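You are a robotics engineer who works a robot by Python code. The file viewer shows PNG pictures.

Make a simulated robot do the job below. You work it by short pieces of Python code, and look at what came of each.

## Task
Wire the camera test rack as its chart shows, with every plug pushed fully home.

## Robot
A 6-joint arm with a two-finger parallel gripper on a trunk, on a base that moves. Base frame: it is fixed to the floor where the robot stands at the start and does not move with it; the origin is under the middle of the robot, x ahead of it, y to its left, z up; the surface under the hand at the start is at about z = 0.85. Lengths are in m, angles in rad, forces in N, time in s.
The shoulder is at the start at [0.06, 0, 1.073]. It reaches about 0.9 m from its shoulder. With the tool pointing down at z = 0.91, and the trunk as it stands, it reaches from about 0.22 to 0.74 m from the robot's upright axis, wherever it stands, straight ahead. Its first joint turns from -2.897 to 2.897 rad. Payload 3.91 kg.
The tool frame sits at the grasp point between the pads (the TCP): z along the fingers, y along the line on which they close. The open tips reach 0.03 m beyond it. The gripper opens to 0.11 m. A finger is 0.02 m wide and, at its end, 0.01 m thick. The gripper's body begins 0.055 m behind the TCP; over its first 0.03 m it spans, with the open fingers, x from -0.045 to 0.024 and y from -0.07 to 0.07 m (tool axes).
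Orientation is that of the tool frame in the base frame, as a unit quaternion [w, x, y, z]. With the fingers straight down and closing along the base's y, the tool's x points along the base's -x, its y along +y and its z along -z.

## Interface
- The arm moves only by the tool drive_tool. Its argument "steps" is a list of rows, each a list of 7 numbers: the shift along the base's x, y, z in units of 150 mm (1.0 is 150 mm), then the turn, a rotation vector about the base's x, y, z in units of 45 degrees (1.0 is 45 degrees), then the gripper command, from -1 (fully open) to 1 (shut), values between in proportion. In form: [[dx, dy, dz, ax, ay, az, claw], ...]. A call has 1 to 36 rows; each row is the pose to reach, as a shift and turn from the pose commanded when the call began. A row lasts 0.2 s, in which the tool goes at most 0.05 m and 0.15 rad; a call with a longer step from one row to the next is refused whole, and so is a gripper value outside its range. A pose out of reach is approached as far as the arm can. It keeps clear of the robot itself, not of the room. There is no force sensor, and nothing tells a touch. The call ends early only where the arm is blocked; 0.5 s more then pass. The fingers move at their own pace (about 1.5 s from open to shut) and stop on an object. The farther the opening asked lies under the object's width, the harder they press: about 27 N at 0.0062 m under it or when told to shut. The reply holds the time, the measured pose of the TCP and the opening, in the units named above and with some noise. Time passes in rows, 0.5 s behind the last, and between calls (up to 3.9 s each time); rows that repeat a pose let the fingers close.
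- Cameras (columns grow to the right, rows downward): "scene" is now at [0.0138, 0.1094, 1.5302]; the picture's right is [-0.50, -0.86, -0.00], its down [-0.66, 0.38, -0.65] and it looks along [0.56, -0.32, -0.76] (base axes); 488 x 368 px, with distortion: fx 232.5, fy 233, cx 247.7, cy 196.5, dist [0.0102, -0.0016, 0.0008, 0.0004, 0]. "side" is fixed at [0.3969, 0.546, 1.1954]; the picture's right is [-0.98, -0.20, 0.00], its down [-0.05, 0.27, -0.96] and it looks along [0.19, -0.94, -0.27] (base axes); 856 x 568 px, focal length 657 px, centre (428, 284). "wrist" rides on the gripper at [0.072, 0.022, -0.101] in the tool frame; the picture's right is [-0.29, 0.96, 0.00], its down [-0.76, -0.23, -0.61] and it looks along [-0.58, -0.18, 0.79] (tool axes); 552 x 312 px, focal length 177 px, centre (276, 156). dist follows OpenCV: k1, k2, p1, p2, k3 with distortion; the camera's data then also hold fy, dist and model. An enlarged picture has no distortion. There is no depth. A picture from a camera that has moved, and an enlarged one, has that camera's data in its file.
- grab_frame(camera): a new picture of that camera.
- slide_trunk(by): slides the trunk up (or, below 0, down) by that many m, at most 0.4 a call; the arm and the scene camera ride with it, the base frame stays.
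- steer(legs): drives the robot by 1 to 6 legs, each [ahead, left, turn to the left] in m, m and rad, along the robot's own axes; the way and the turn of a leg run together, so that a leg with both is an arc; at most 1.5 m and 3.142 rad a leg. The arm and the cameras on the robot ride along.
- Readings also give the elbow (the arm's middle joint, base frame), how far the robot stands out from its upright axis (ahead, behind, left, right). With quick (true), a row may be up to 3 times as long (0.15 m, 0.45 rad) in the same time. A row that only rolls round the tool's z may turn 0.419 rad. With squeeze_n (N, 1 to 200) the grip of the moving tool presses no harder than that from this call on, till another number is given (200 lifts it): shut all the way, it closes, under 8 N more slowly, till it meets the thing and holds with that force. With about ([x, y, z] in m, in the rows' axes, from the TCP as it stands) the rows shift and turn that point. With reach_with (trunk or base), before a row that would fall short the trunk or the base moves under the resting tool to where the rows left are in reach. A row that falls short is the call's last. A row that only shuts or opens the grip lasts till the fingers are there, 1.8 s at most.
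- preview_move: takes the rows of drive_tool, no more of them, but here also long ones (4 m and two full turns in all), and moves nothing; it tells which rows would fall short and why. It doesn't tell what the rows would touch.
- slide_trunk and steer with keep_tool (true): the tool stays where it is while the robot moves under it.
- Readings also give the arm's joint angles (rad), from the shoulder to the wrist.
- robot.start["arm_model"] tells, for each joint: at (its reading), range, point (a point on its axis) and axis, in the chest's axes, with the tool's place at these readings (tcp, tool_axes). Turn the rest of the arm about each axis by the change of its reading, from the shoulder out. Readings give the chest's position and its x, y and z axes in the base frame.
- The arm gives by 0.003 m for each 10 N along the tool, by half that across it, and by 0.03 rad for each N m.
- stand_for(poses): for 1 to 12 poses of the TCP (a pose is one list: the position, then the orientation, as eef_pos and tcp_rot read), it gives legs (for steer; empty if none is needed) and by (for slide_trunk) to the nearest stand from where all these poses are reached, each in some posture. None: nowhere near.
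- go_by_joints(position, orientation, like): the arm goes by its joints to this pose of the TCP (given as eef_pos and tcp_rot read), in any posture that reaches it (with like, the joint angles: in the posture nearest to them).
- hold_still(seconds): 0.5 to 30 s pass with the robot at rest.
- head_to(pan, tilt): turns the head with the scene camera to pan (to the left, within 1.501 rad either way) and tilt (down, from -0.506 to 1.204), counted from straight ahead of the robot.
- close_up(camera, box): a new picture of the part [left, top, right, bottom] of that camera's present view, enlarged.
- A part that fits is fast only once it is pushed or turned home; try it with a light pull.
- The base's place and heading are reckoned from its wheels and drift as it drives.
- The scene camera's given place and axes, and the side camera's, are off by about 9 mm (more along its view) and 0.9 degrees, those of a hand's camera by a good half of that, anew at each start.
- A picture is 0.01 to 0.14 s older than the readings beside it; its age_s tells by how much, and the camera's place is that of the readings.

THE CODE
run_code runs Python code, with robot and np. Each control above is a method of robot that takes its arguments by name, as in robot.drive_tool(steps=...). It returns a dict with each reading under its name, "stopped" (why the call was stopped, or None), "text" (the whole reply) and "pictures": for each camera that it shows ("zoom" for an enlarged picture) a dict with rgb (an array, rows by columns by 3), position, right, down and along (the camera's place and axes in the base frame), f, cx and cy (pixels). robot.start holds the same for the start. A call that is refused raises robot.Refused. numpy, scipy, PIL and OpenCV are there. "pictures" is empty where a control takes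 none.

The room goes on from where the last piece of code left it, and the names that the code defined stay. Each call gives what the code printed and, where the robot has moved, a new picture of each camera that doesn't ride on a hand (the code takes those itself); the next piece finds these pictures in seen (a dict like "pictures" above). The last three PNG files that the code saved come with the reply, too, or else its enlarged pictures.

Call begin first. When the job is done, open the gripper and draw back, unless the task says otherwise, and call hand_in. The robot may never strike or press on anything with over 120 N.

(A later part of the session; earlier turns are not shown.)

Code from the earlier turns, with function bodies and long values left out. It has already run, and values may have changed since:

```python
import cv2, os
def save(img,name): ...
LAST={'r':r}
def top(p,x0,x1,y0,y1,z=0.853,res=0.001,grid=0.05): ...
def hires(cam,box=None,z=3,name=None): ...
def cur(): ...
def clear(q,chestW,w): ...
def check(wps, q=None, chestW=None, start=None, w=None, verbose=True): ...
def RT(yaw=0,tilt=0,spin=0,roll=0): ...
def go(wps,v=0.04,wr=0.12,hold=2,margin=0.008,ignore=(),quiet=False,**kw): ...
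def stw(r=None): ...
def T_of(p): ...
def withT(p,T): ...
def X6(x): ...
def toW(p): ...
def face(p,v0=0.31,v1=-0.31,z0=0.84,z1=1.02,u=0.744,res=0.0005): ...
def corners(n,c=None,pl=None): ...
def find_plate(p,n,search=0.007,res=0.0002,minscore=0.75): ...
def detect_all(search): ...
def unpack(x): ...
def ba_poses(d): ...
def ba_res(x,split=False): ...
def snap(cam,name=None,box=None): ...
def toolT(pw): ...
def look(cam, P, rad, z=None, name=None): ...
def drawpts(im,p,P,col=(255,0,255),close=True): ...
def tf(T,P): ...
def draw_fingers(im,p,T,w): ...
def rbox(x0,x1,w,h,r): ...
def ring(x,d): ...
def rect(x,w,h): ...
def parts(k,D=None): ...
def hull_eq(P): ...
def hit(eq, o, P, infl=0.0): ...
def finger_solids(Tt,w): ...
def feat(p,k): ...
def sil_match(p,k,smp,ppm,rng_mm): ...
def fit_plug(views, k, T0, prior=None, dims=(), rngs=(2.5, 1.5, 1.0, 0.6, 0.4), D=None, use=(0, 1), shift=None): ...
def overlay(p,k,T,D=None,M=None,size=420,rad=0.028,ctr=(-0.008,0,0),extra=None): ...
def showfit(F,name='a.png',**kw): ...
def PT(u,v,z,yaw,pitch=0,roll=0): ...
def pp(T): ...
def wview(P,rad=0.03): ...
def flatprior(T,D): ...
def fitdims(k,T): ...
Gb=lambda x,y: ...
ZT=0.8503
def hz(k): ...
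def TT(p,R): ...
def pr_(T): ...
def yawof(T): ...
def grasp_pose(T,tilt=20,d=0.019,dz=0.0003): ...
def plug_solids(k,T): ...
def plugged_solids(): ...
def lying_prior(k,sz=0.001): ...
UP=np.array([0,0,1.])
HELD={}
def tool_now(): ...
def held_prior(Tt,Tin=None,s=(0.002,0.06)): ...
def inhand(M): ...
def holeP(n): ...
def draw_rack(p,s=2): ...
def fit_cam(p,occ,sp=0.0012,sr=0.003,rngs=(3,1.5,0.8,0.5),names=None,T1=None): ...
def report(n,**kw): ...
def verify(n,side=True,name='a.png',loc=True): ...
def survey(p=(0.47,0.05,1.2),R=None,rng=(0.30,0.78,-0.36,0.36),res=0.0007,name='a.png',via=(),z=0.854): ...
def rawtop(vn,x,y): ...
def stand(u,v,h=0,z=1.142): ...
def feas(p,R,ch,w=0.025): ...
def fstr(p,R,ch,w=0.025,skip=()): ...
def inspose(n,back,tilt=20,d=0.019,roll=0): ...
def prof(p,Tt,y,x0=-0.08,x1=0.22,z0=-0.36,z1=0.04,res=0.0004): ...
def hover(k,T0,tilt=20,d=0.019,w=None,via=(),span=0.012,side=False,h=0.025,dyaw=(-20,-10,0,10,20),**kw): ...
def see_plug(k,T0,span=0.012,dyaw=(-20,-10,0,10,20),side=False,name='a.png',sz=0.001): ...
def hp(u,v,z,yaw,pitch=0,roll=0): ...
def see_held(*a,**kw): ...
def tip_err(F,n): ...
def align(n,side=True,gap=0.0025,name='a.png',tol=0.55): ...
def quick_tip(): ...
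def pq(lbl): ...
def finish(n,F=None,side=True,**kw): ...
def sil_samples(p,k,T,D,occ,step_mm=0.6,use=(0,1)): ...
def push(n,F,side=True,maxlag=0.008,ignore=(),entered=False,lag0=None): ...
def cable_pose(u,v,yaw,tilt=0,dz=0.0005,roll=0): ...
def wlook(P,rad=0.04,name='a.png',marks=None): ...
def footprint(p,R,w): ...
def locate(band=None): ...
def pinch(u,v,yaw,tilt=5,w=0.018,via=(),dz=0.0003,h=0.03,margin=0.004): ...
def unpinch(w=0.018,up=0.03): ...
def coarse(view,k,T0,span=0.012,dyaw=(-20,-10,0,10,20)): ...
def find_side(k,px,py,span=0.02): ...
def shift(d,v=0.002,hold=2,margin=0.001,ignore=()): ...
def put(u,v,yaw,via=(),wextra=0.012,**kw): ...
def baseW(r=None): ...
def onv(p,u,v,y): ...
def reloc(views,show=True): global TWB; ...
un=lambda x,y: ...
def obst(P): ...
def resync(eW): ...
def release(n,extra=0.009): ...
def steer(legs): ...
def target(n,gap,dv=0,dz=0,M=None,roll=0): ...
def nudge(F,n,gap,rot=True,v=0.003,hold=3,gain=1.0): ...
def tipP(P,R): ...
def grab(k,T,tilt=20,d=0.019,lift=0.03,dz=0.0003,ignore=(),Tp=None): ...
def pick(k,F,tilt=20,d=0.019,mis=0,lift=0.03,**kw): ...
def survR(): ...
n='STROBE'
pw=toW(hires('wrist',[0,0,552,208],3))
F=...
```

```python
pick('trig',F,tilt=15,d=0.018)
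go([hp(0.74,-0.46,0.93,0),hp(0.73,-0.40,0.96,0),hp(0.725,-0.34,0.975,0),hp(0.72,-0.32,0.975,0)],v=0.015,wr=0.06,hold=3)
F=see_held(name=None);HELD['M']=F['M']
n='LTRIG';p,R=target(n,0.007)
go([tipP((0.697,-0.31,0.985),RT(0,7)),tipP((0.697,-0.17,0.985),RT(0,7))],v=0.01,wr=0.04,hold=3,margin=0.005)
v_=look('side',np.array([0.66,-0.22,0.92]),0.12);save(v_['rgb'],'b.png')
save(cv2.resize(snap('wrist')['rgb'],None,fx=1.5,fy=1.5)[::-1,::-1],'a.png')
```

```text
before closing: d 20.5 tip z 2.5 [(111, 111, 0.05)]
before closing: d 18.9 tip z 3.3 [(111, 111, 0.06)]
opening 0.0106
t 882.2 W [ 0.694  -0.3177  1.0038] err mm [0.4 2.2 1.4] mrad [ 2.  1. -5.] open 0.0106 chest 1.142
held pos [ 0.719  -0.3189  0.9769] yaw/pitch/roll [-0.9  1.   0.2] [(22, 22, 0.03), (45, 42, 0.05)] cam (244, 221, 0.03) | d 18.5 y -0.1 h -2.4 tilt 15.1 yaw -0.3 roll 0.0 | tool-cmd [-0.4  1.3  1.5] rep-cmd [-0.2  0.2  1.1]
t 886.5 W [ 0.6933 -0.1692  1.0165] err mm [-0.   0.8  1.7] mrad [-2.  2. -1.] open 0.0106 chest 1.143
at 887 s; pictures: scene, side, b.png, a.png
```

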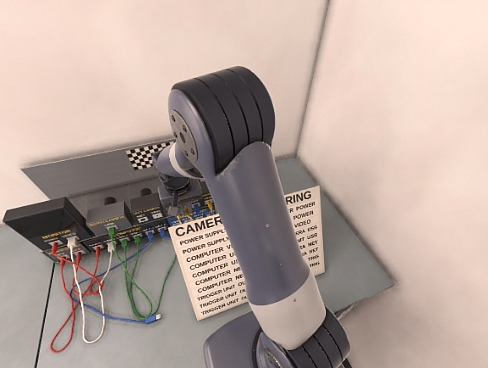

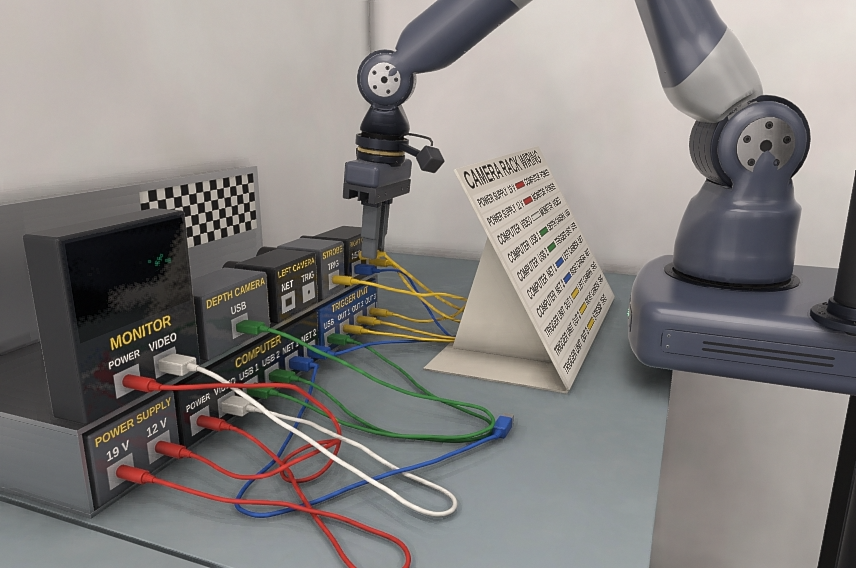

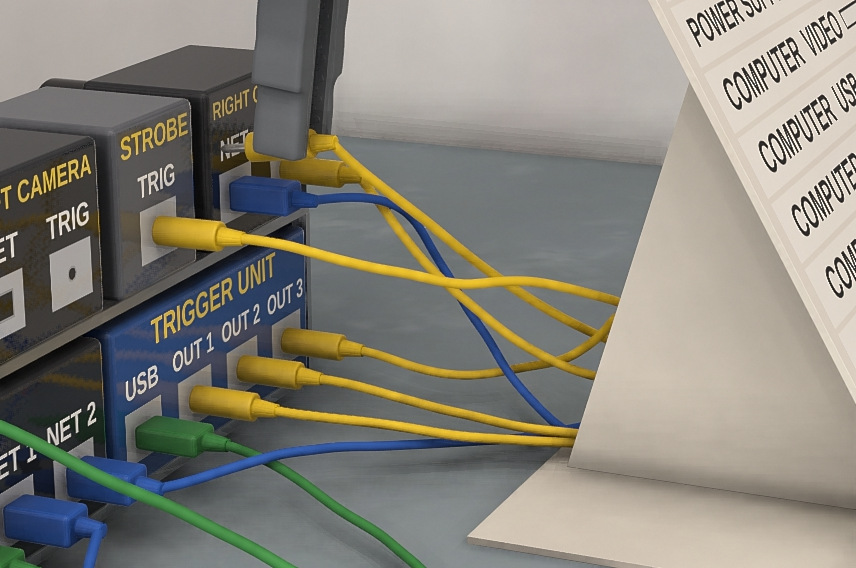

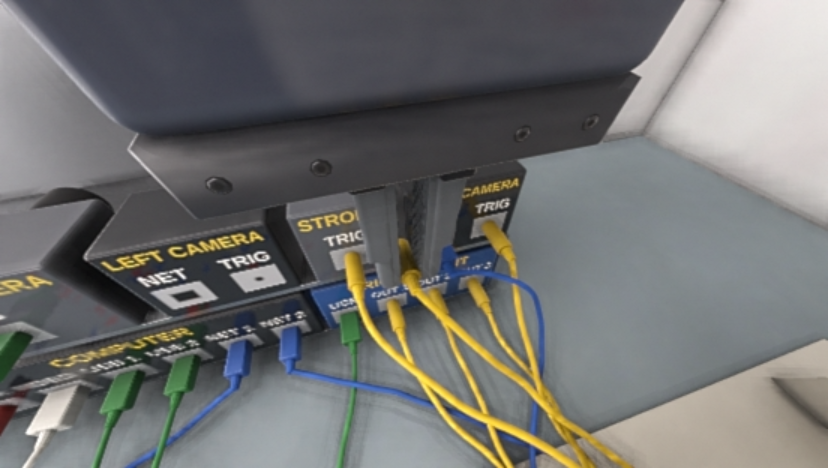

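```python
go([tipP((0.697,-0.115,0.983),RT(0,7))],v=0.008,wr=0.04,hold=3,margin=0.005)
v1=look('side',np.array([0.66,-0.18,0.92]),0.12)
F=see_held(name=None)
go([tipP((0.697,-0.085,0.98),RT(0,9))],v=0.008,wr=0.04,hold=3,margin=0.005)
F=see_held(name=None)
v_=look('side',np.array([0.66,-0.18,0.92]),0.12);save(v1['rgb'],'c.png');save(v_['rgb'],'b.png')
save(cv2.resize(snap('wrist')['rgb'],None,fx=1.5,fy=1.5)[::-1,::-1],'a.png')
```

```text
t 889.2 W [ 0.6945 -0.1155  1.014 ] err mm [ 1.2 -0.5  1.2] mrad [-4.  2. -1.] open 0.0106 chest 1.143
held pos [ 0.7162 -0.1152  0.983 ] yaw/pitch/roll [ 0.1  7.2 -0.1] [(16, 16, 0.05), (43, 41, 0.07)] cam (445, 436, 0.05) | d 18.9 y -0.1 h -1.8 tilt 14.0 yaw -0.0 roll -0.0 | tool-cmd [ 0.4 -0.3  0.6] rep-cmd [ 0.4 -1.1  1.1]
t 890.7 W [ 0.691  -0.0865  1.0106] err mm [-1.3 -1.5  0.9] mrad [1. 3. 1.] open 0.0106 chest 1.143
held pos [ 0.7145 -0.0854  0.981 ] yaw/pitch/roll [0.4 6.2 0.1] [(19, 19, 0.03), (43, 33, 0.06)] cam (446, 434, 0.04) | d 18.4 y -0.1 h -2.6 tilt 14.9 yaw -0.3 roll 0.0 | tool-cmd [-0.9 -0.7  0.5] rep-cmd [-1.1 -1.6  1.6]
at 891 s; pictures: scene, side, c.png, b.png, a.png
```

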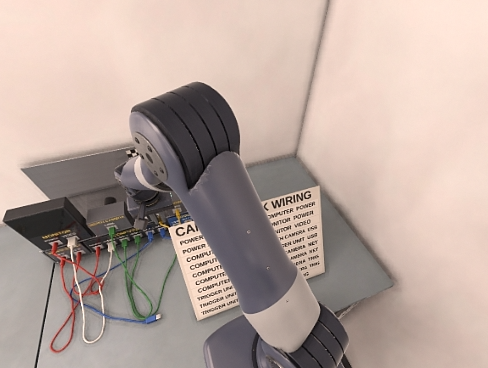

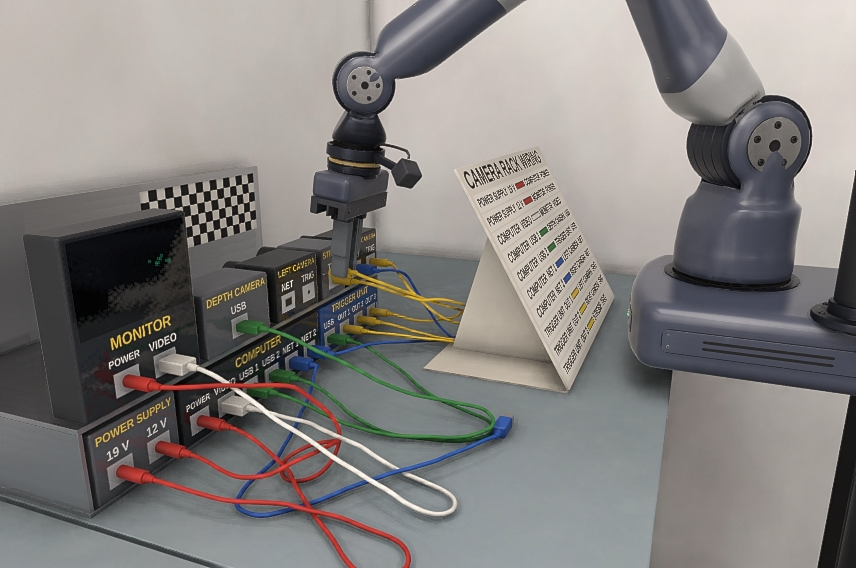

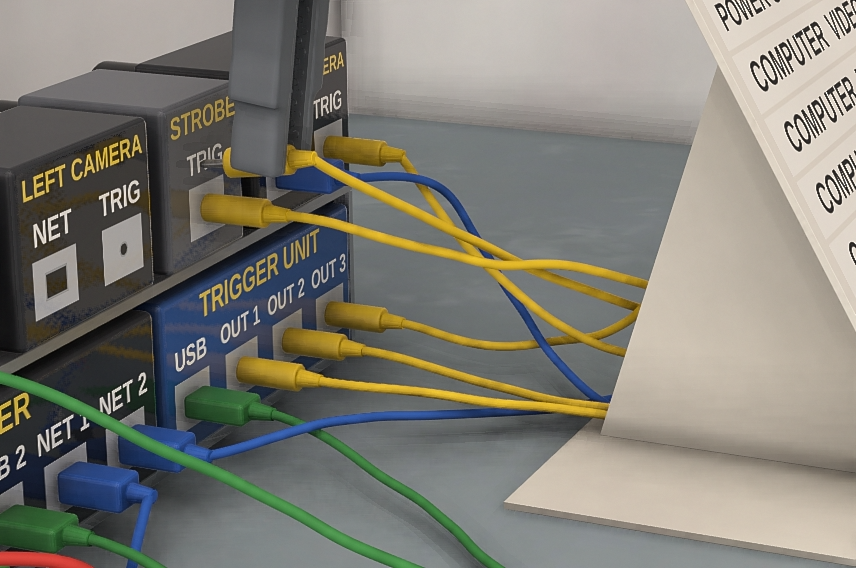

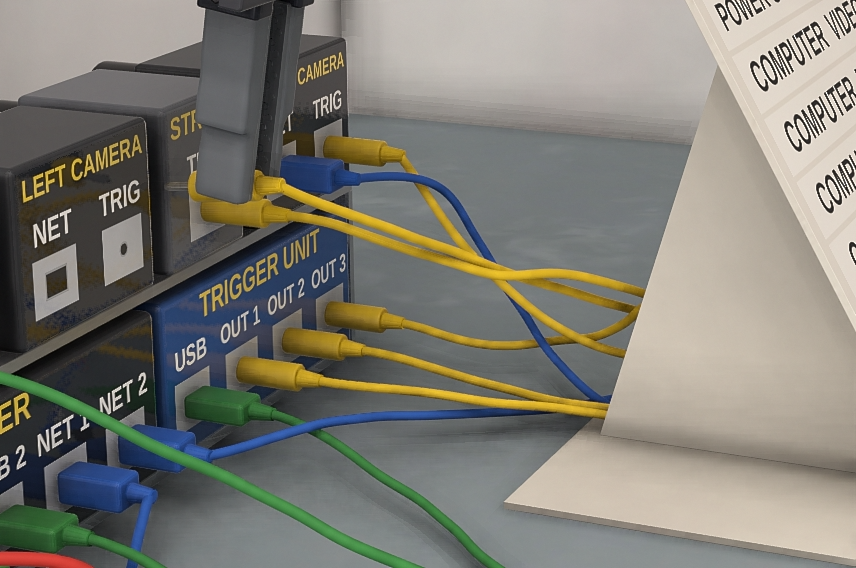

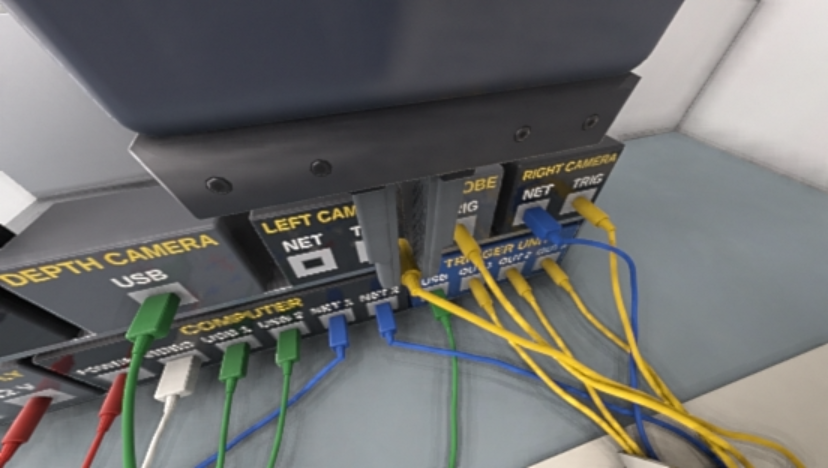

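```python
HELD['M']=F['M'];p,R=target(n,0.007)
go([(p+[0,0,0.012],R),(p,R)],v=0.008,wr=0.04,hold=4,margin=0.005)
F=align(n,tol=0.6,gap=0.002)
v_=look('side',np.array([0.66,-0.16,0.92]),0.12);save(v_['rgb'],'b.png')
```

```text
t 892.6 W [ 0.6935 -0.0748  0.9834] err mm [-0.3 -1.4  0.9] mrad [-0. -1.  1.] open 0.0106 chest 1.143
held pos [ 0.7194 -0.0741  0.9564] yaw/pitch/roll [ 0.  -3.2  0. ] [(20, 20, 0.04), (33, 31, 0.05)] cam (432, 420, 0.04) | d 19.1 y 0.2 h -1.5 tilt 11.7 yaw 0.0 roll 0.0 | tool-cmd [-1.2 -0.5  0.4] rep-cmd [-1.2 -1.5  0.9]
  tip err [-2.77  0.22 -1.3 ] [-1.   2.4  0.1] [(21, 21, 0.05), (25, 22, 0.09)]
  tip err [-2.    0.38 -1.02] [-0.3  3.2  0.1] [(15, 15, 0.04), (33, 29, 0.06)]
  tip err [-1.72  0.28 -0.86] [-0.5  3.1  0.1] [(17, 17, 0.03), (33, 30, 0.06)]
at 896 s; pictures: scene, side, a.png, b.png
```

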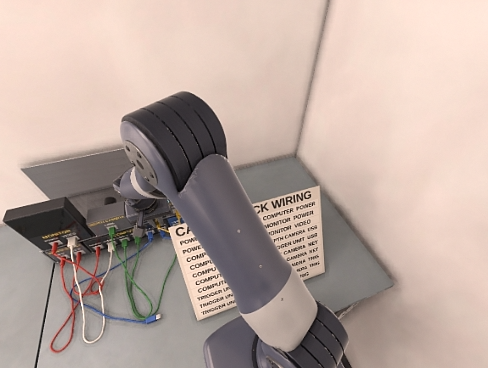

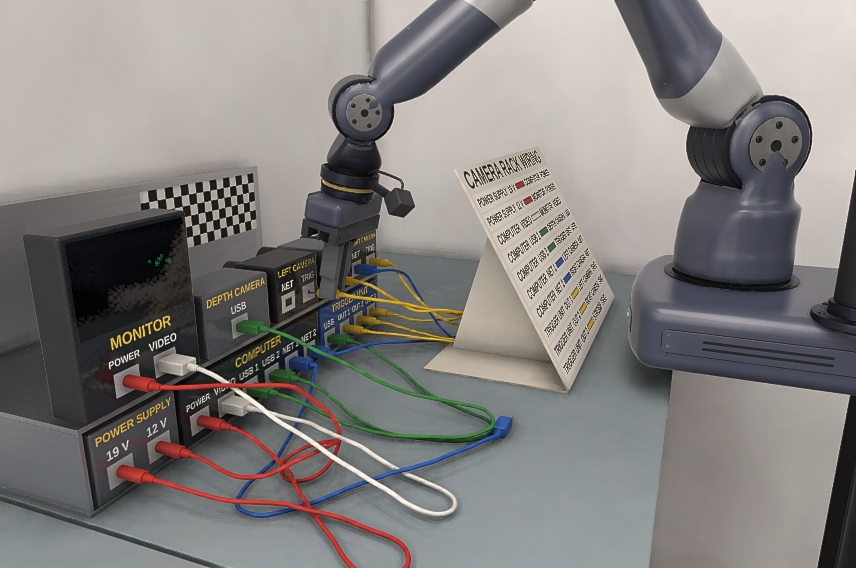

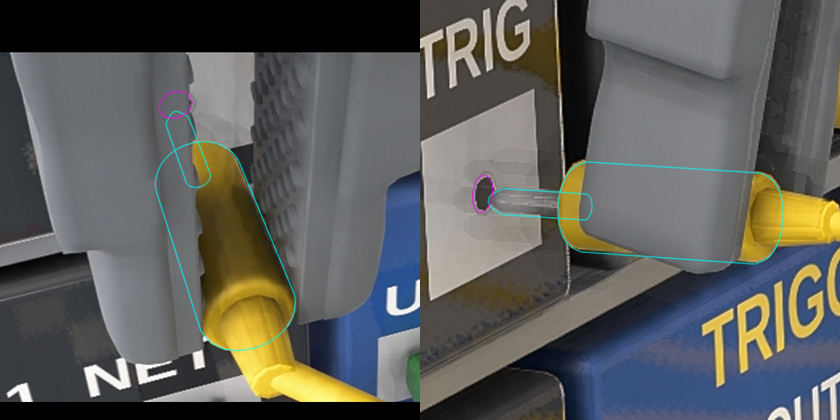

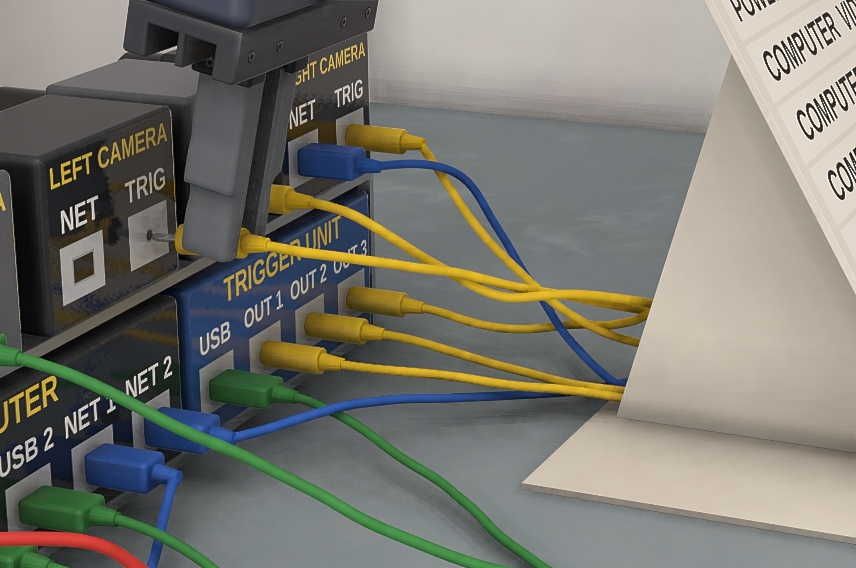

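```python
F=align(n,tol=0.55,gap=0.002)
```

```text
held pos [ 0.7253 -0.0727  0.9561] yaw/pitch/roll [-0.1  3.2  0.1] [(18, 18, 0.06), (37, 32, 0.06)] cam (441, 430, 0.04) | d 18.9 y 0.3 h -1.9 tilt 15.1 yaw 0.1 roll -0.0 | tool-cmd [-1.5  0.4 -0.8] rep-cmd [-1.  -0.3 -0.1]
  tip err [-1.76  0.1   1.1 ] [-0.6  0.3 -0.2] [(17, 17, 0.04), (33, 32, 0.08)]
  tip err [-1.8   0.09  0.98] [-0.7  0.3 -0.2] [(16, 16, 0.05), (34, 30, 0.07)]
  tip err [-2.3  -0.44 -0.9 ] [-0.2  0.5 -0.2] [(17, 17, 0.02), (29, 26, 0.06)]
at 899 s; pictures: scene, side, a.png
```

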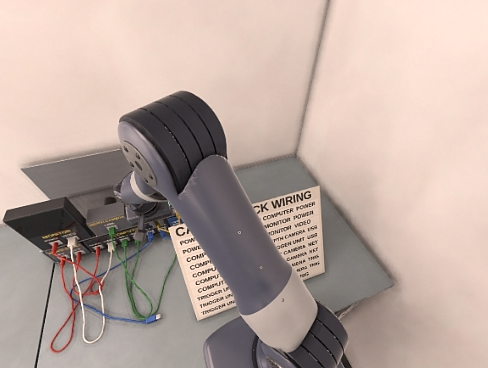

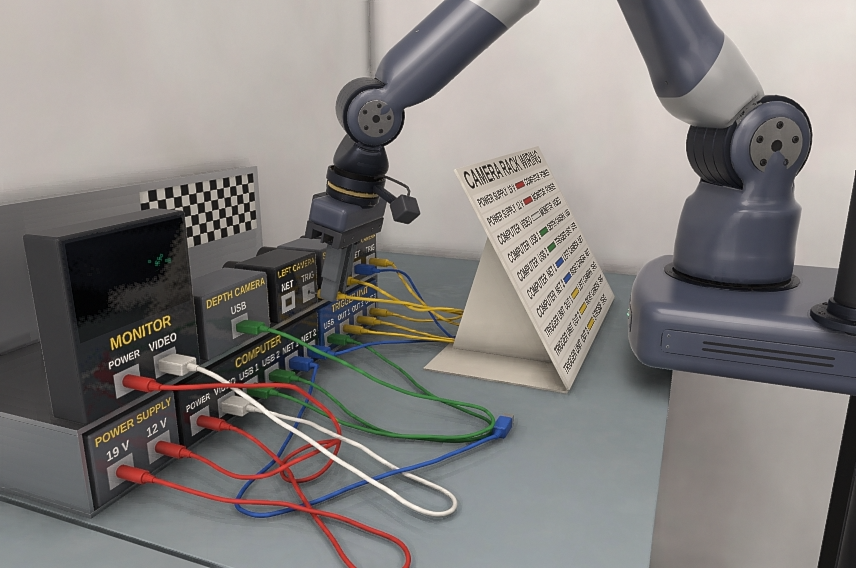

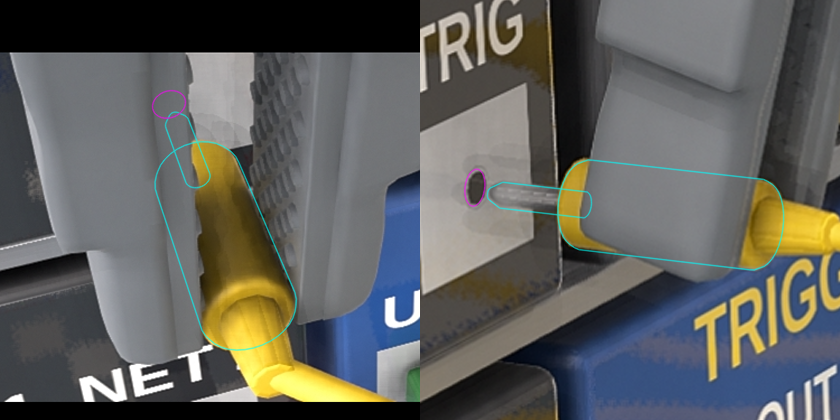

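```python
F=finish(n,F)
v_=look('side',np.array([0.68,-0.13,0.92]),0.12);save(v_['rgb'],'b.png')
```

```text
front-face [-10.6   0.3   0.3]  ypr [ 0.4 -1.  -0.2] [(23, 23, 0.03), (38, 38, 0.02)] | d 18.5 y -0.1 h -2.2 tilt 13.7 yaw -0.5 roll -0.0 | tool-cmd [-2.1  0.1 -0.2] open 0.0106
  front-face [0.2 0.4 0.5]  ypr [ 0.4 -0.2 -0.1] [(21, 21, 0.03), (19, 19, 0.04)] | d 18.2 y -0.3 h -2.7 tilt 14.6 yaw -0.4 roll -0.0 | tool-cmd [ 0.3 -0.  -0.2] open 0.0106
  gap/lag mm: -10.6/1.1 -6.5/1.9 -4.1/4.2 -0.6/4.2 0.2/4.9 0.2/6.2 0.2/-1.4
LTRIG front-face mm [0.19 0.26 0.44] ypr [-0.1  0.   0. ] [(84, 80, 0.06), (75, 71, 0.06)] (488, 463, 0.04)
at 912 s; pictures: scene, side, a.png, b.png
```

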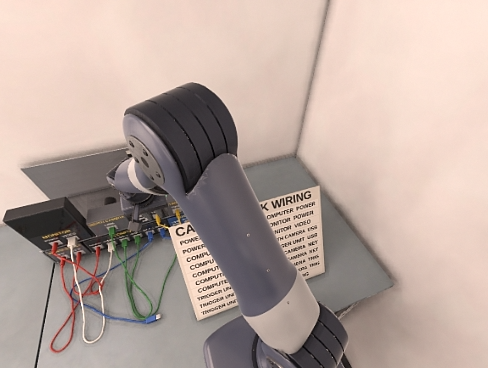

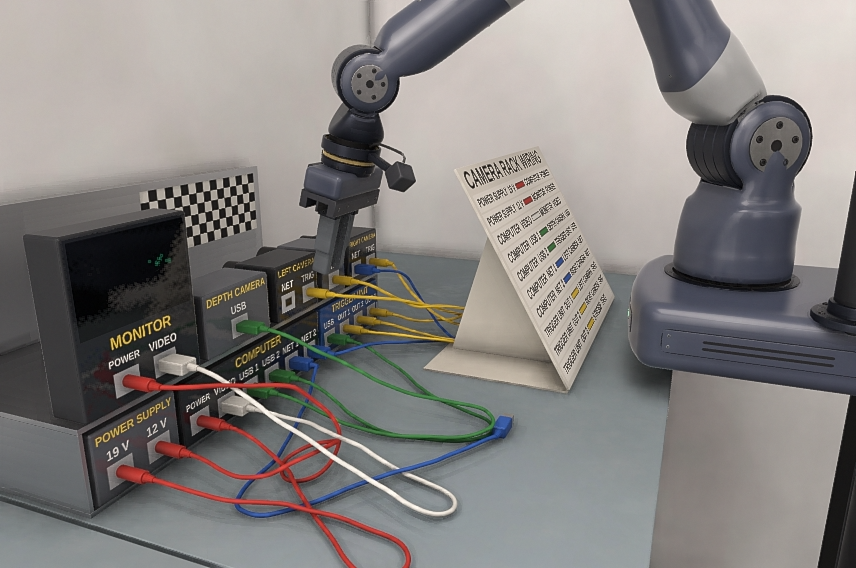

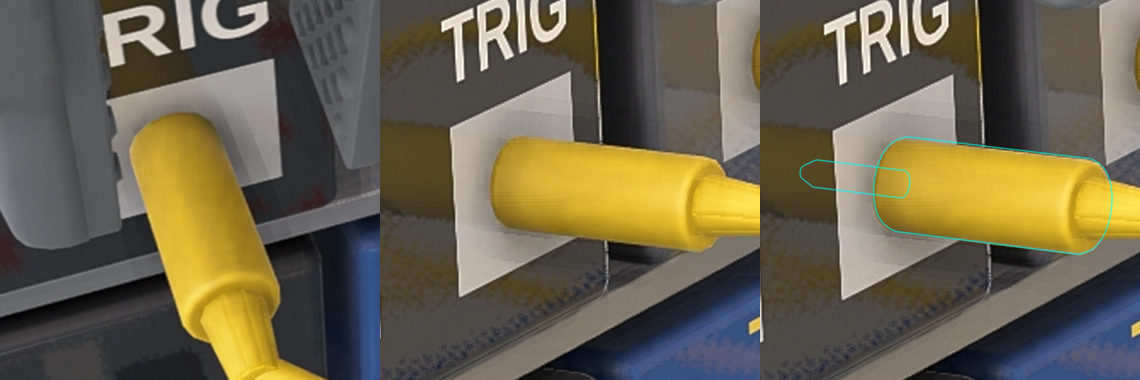

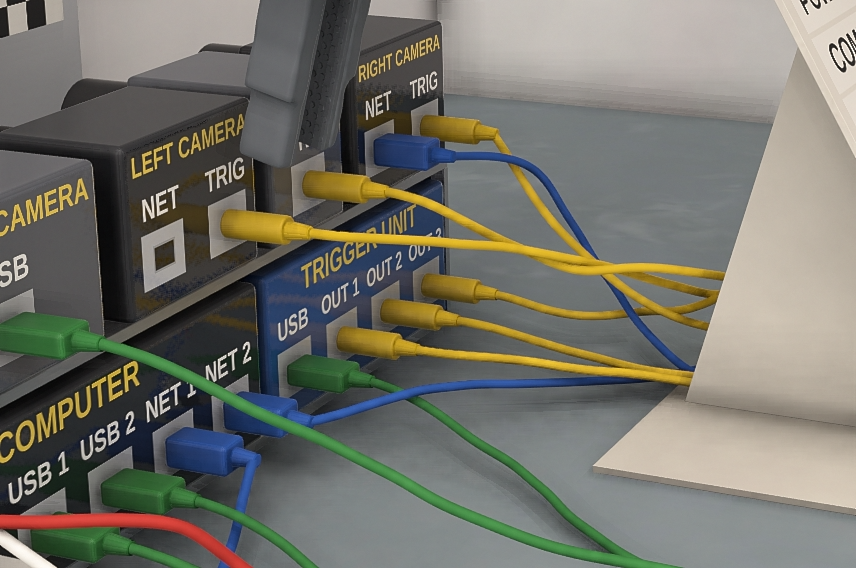

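```python
pc,Rc=cur()
im=survey((0.53,0.06,1.20),RT(0,0),via=[(pc+0.03*UP,Rc),((0.69,-0.02,1.12),RT(0,8)),((0.62,0.04,1.20),RT(0,0))],rng=(0.36,0.78,-0.16,0.38),res=0.0006)
```

```text
at 915 s; pictures: scene, side, a.png
```

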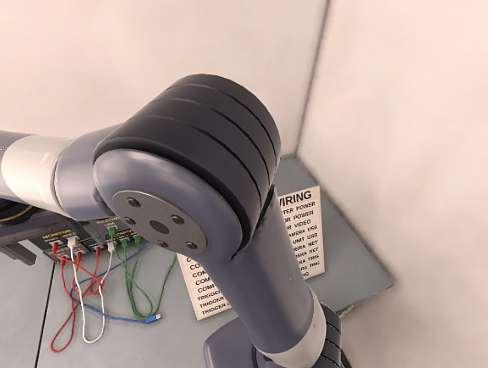

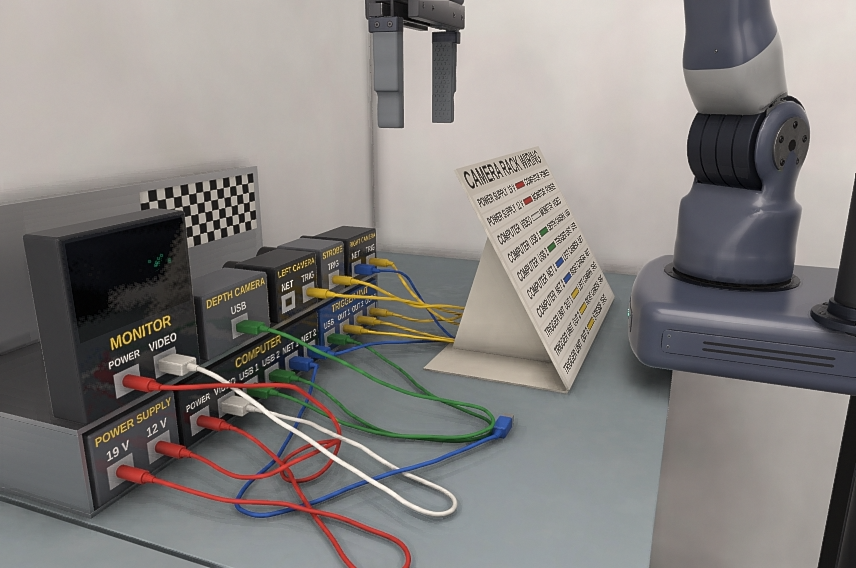

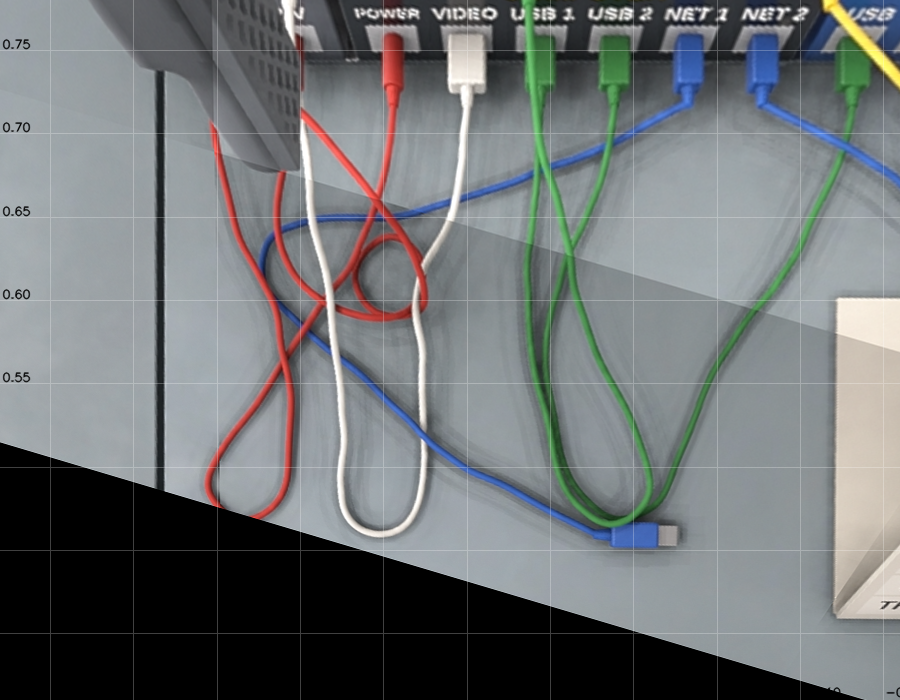

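```python
go([((0.47,0.07,1.02),RT(-60,0),0.02)],hold=3)
pw=toW(hires('wrist',[0,0,552,208],3))
save(top(pw,0.40,0.58,-0.06,0.20,z=0.8525,res=0.0003,grid=0.02),'a.png')
for yw in (-117,63):
    p,R=cable_pose(0.49,0.076,yw,5)
    check([(p+0.05*UP,R),(p,R)])
```

```text
t 917.8 W [0.4692 0.0701 1.0196] err mm [-0.8  0.1 -0.4] mrad [-3. -6. -1.] open 0.0198 chest 1.1435
  check: ikerr 0.0116 dq 0.10 lim 0.00 {'fing-table': 0} q [-1.    0.99  1.47 -0.01  0.76  3.  ]
  check: ikerr 0.0000 dq 0.11 lim 1.02 {'fing-table': 1} q [-0.99  0.94  1.62  0.03  0.5  -0.14]
at 918 s; pictures: scene, side, a.png
```

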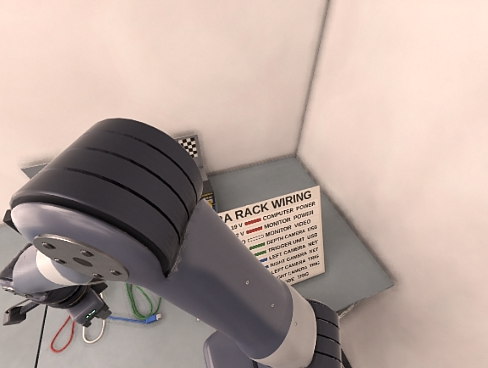

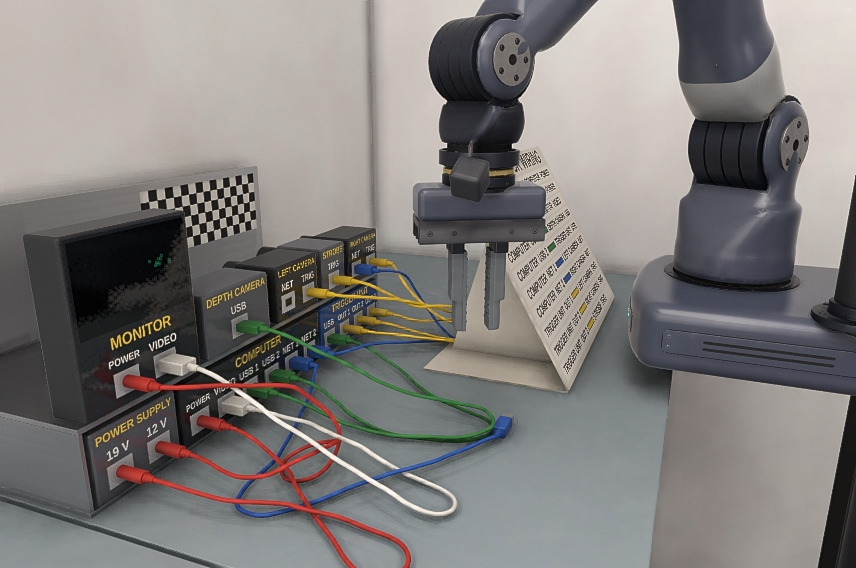

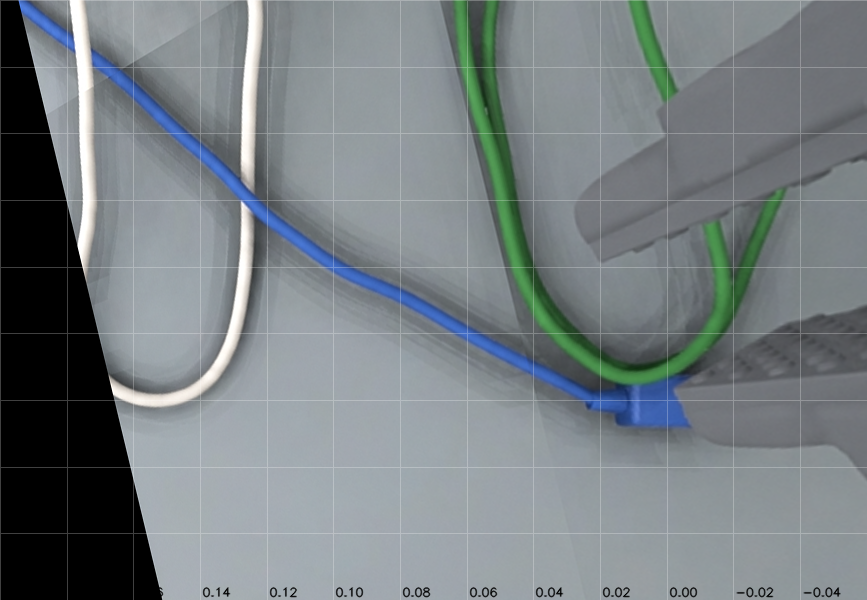

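```python
p,R=pinch(0.4885,0.075,62,tilt=5,w=0.018,via=[((0.48,0.07,1.0),RT(0,0),0.018),((0.485,0.07,0.96),RT(62,5),0.018)])
if LAST['r']['opening']>0.001:
    p2,R2=cable_pose(0.465,0.095,66,5,dz=0.008);p3,R3=cable_pose(0.435,0.11,75,5,dz=0.008);p4,R4=cable_pose(0.435,0.11,75,5,dz=0.001)
    go([(p+0.007*UP,R),(p2,R2),(p3,R3),(p4,R4)],v=0.006,wr=0.05,ignore=('fing-table',),margin=0.004)
v_=look('side',np.array([0.47,0.05,0.86]),0.08);save(v_['rgb'],'b.png')
```

```text
pinch opening 0.003
t 929.4 W [0.4343 0.1073 0.8814] err mm [-0.1 -0.2 -0.7] mrad [-3.  4. -2.] open 0.003 chest 1.1435
at 929 s; pictures: scene, side, b.png
```

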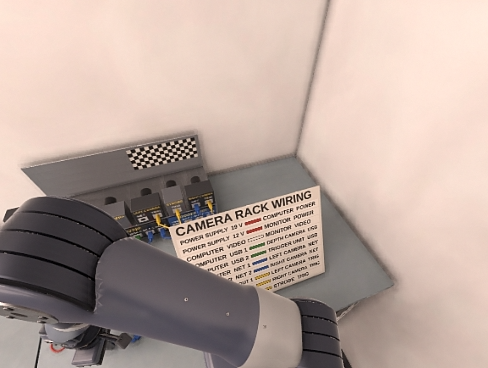

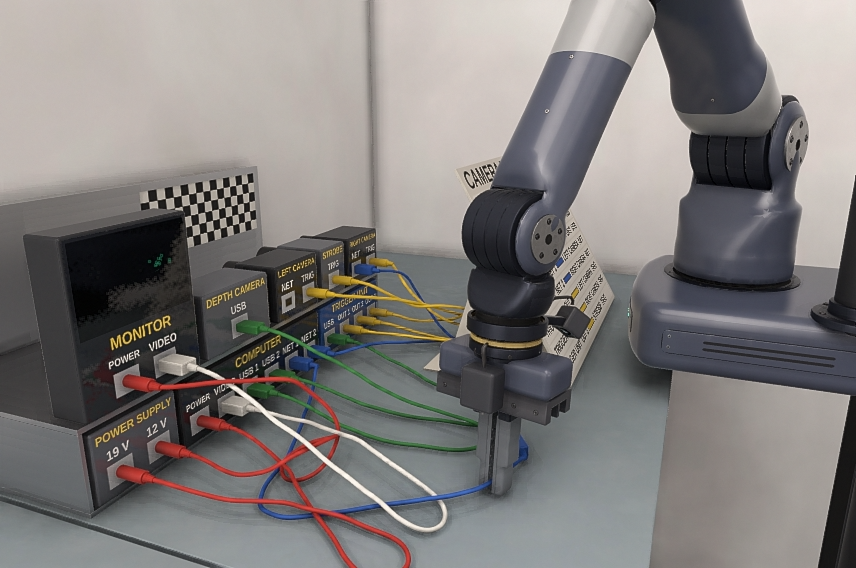

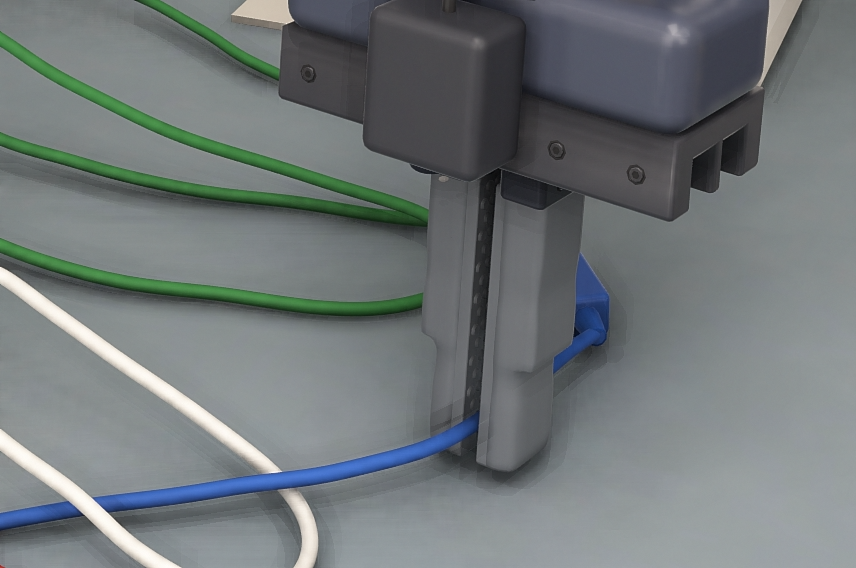

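```python
unpinch(w=0.018,up=0.04)
go([((0.44,0.10,0.98),RT(10,0),0.03),((0.44,0.08,0.99),RT(-60,5),0.05)],hold=3)
pw=toW(hires('wrist',[0,0,552,208],3))
save(top(pw,0.37,0.55,-0.06,0.20,z=0.856,res=0.0003,grid=0.02),'a.png')
v_=look('side',np.array([0.45,0.03,0.86]),0.05);save(v_['rgb'],'b.png')
```

```text
t 937.2 W [0.4395 0.0808 0.9902] err mm [-0.5  0.8  0.2] mrad [-3. -3.  5.] open 0.0498 chest 1.1435
at 937 s; pictures: scene, side, a.png, b.png
```

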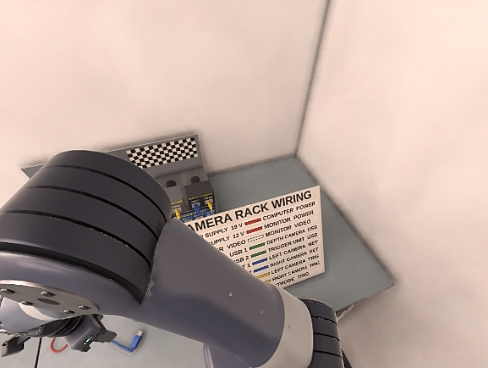

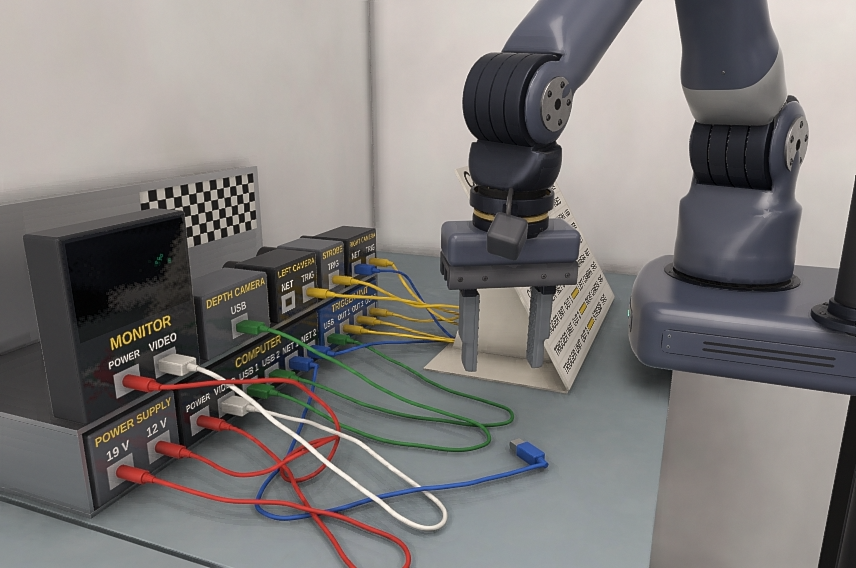

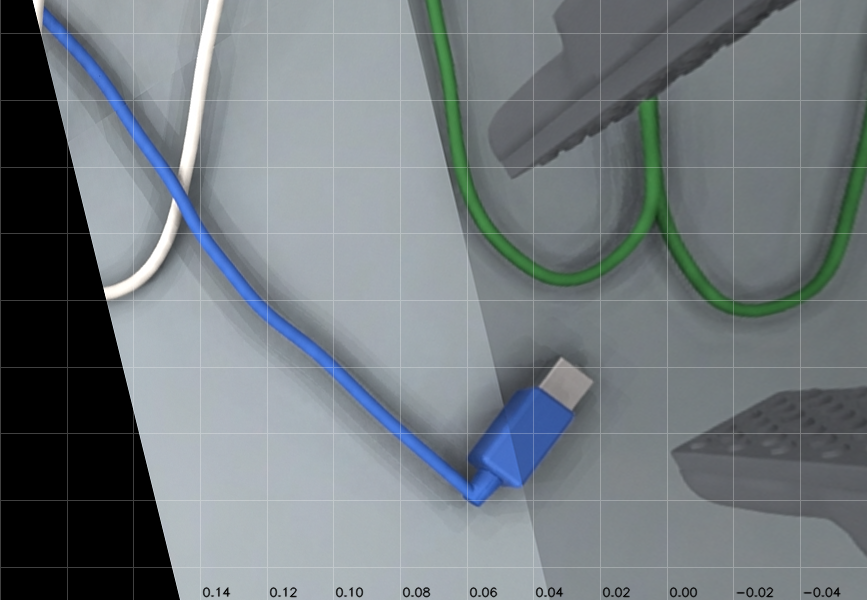

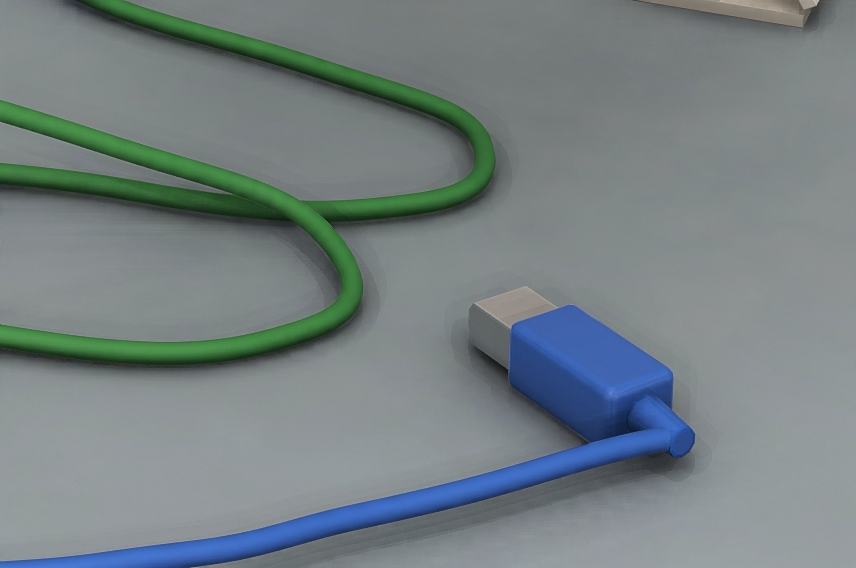

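```python
F=hover('net',PT(0.431,0.034,ZT+hz('net'),-37),tilt=18,d=0.018,span=0.008,dyaw=(-10,-5,0,5,10),side=True)
```

```text
plug net pos [0.4291 0.0364 0.8562] yaw/pitch/roll [-36.9   0.3  -0.1] [(118, 108, 0.04), (90, 90, 0.03)] dz -0.3
at 939 s; pictures: scene, side, a.png
```

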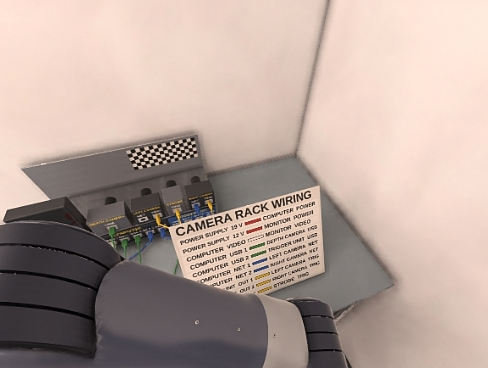

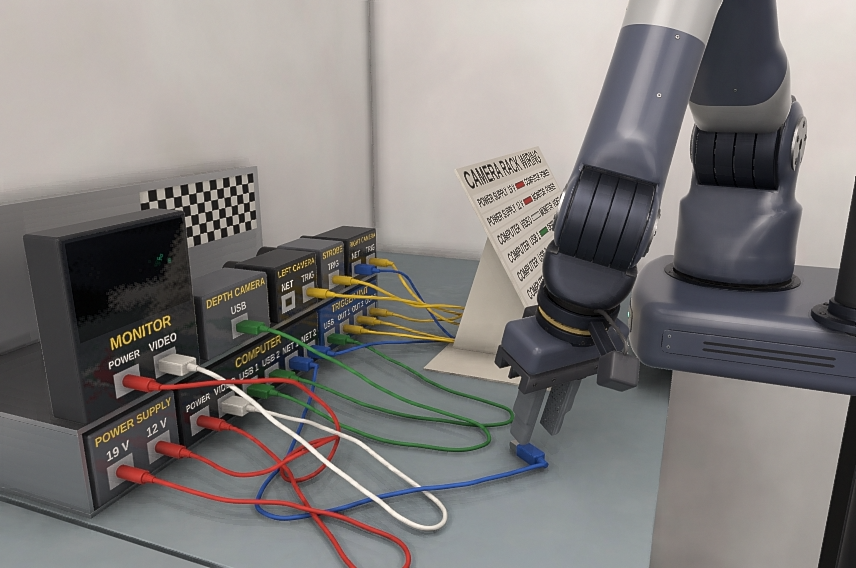

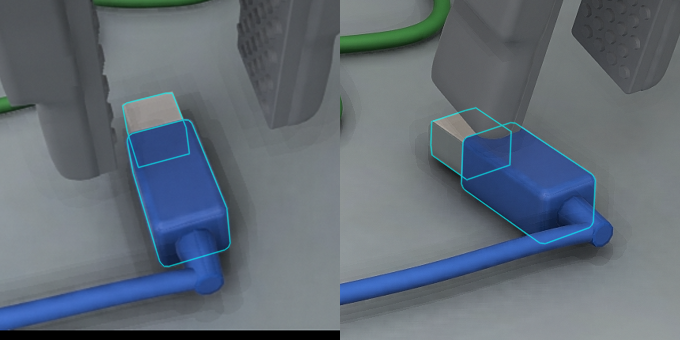

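```python
pick('net',F,tilt=18,d=0.018)
go([hp(0.47,0.04,0.925,-20),hp(0.55,0.03,0.965,-5),hp(0.63,0.005,0.975,0),hp(0.67,-0.01,0.97,0)],v=0.012,wr=0.06,hold=3)
F=see_held(name='a.png');HELD['M']=F['M']
v_=look('side',np.array([0.62,0.08,0.90]),0.11);save(v_['rgb'],'b.png')
```

```text
before closing: d 17.5 tip z 3.3 [(106, 102, 0.04)]
opening 0.0137
t 950.1 W [ 0.6423 -0.0101  0.9967] err mm [-0.7 -0.2  0.6] mrad [-6.  2.  2.] open 0.0137 chest 1.1435
held pos [ 0.6705 -0.0104  0.9711] yaw/pitch/roll [ 0.2  0.4 -0.6] [(71, 71, 0.03), (56, 56, 0.05)] cam (380, 352, 0.04) | d 17.6 y 0.0 h -3.1 tilt 18.8 yaw 0.0 roll 0.2 | tool-cmd [ 0.4 -0.4  0.4] rep-cmd [ 0.1 -0.9  0.3]
at 950 s; pictures: scene, side, a.png, b.png
```

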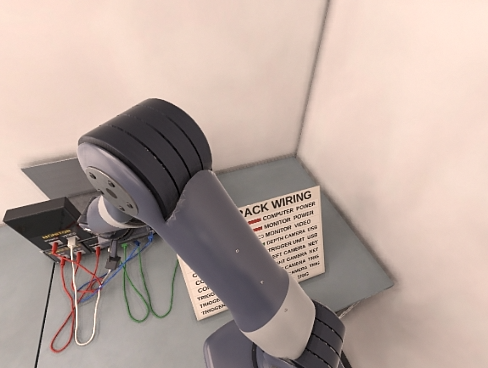

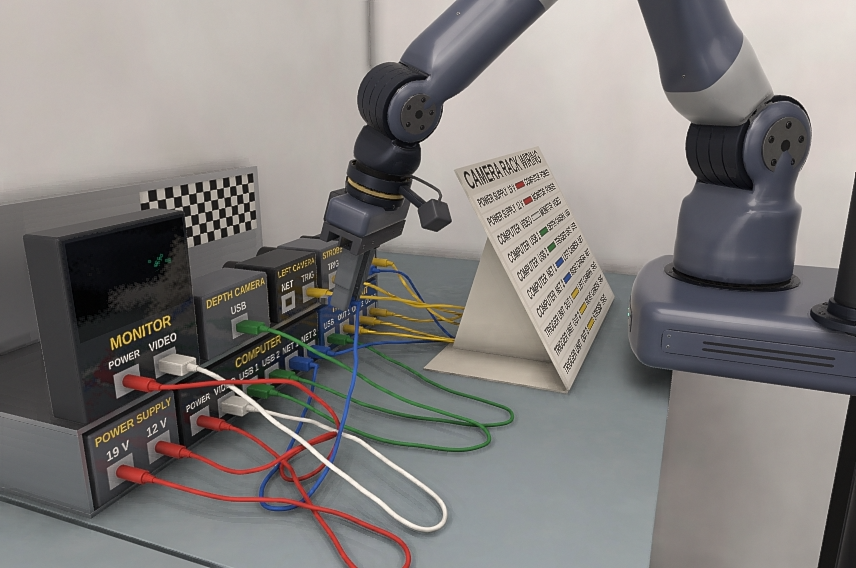

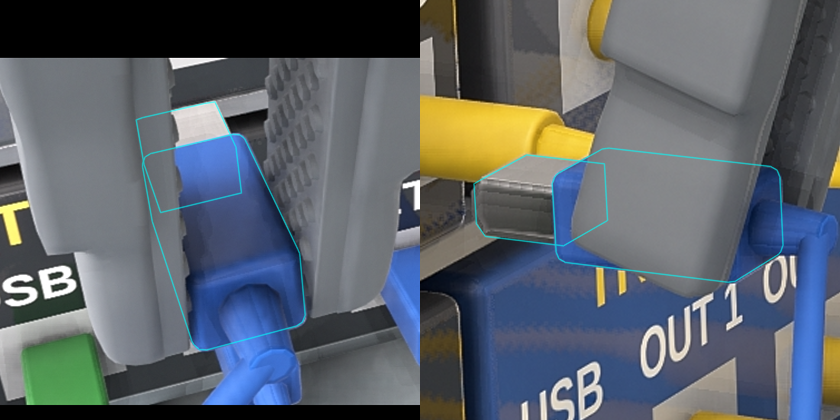

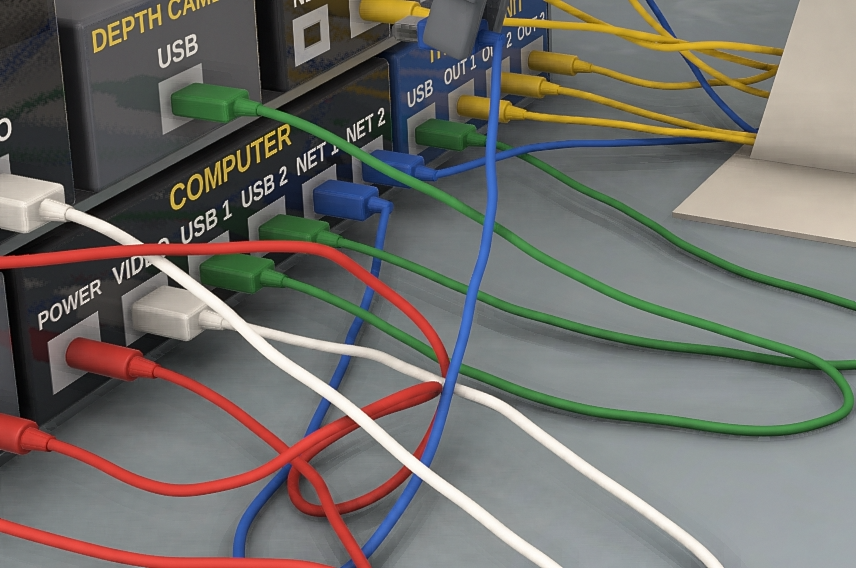

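```python
n='LNET';p,R=target(n,0.007)
go([(p+[-0.015,0.002,0.005],R),(p,R)],v=0.008,wr=0.04,hold=4,margin=0.005)
F=align(n,tol=0.55,gap=0.002)
```

```text
t 953.1 W [ 0.6919 -0.0277  0.9822] err mm [-1.3 -0.4  0.8] mrad [-3.  3.  1.] open 0.0137 chest 1.1435
held pos [ 0.7188 -0.0269  0.956 ] yaw/pitch/roll [ 0.4  0.1 -0.2] [(69, 69, 0.03), (56, 56, 0.05)] cam (457, 434, 0.03) | d 17.8 y 0.0 h -3.0 tilt 18.6 yaw -0.2 roll 0.3 | tool-cmd [-1.8  0.3  0.2] rep-cmd [-1.7 -0.3  1.2]
  tip err [-1.76 -0.41 -0.07] [ 0.2  0.1 -0.5] [(71, 71, 0.02), (56, 56, 0.03)]
at 954 s; pictures: scene, side, a.png
```

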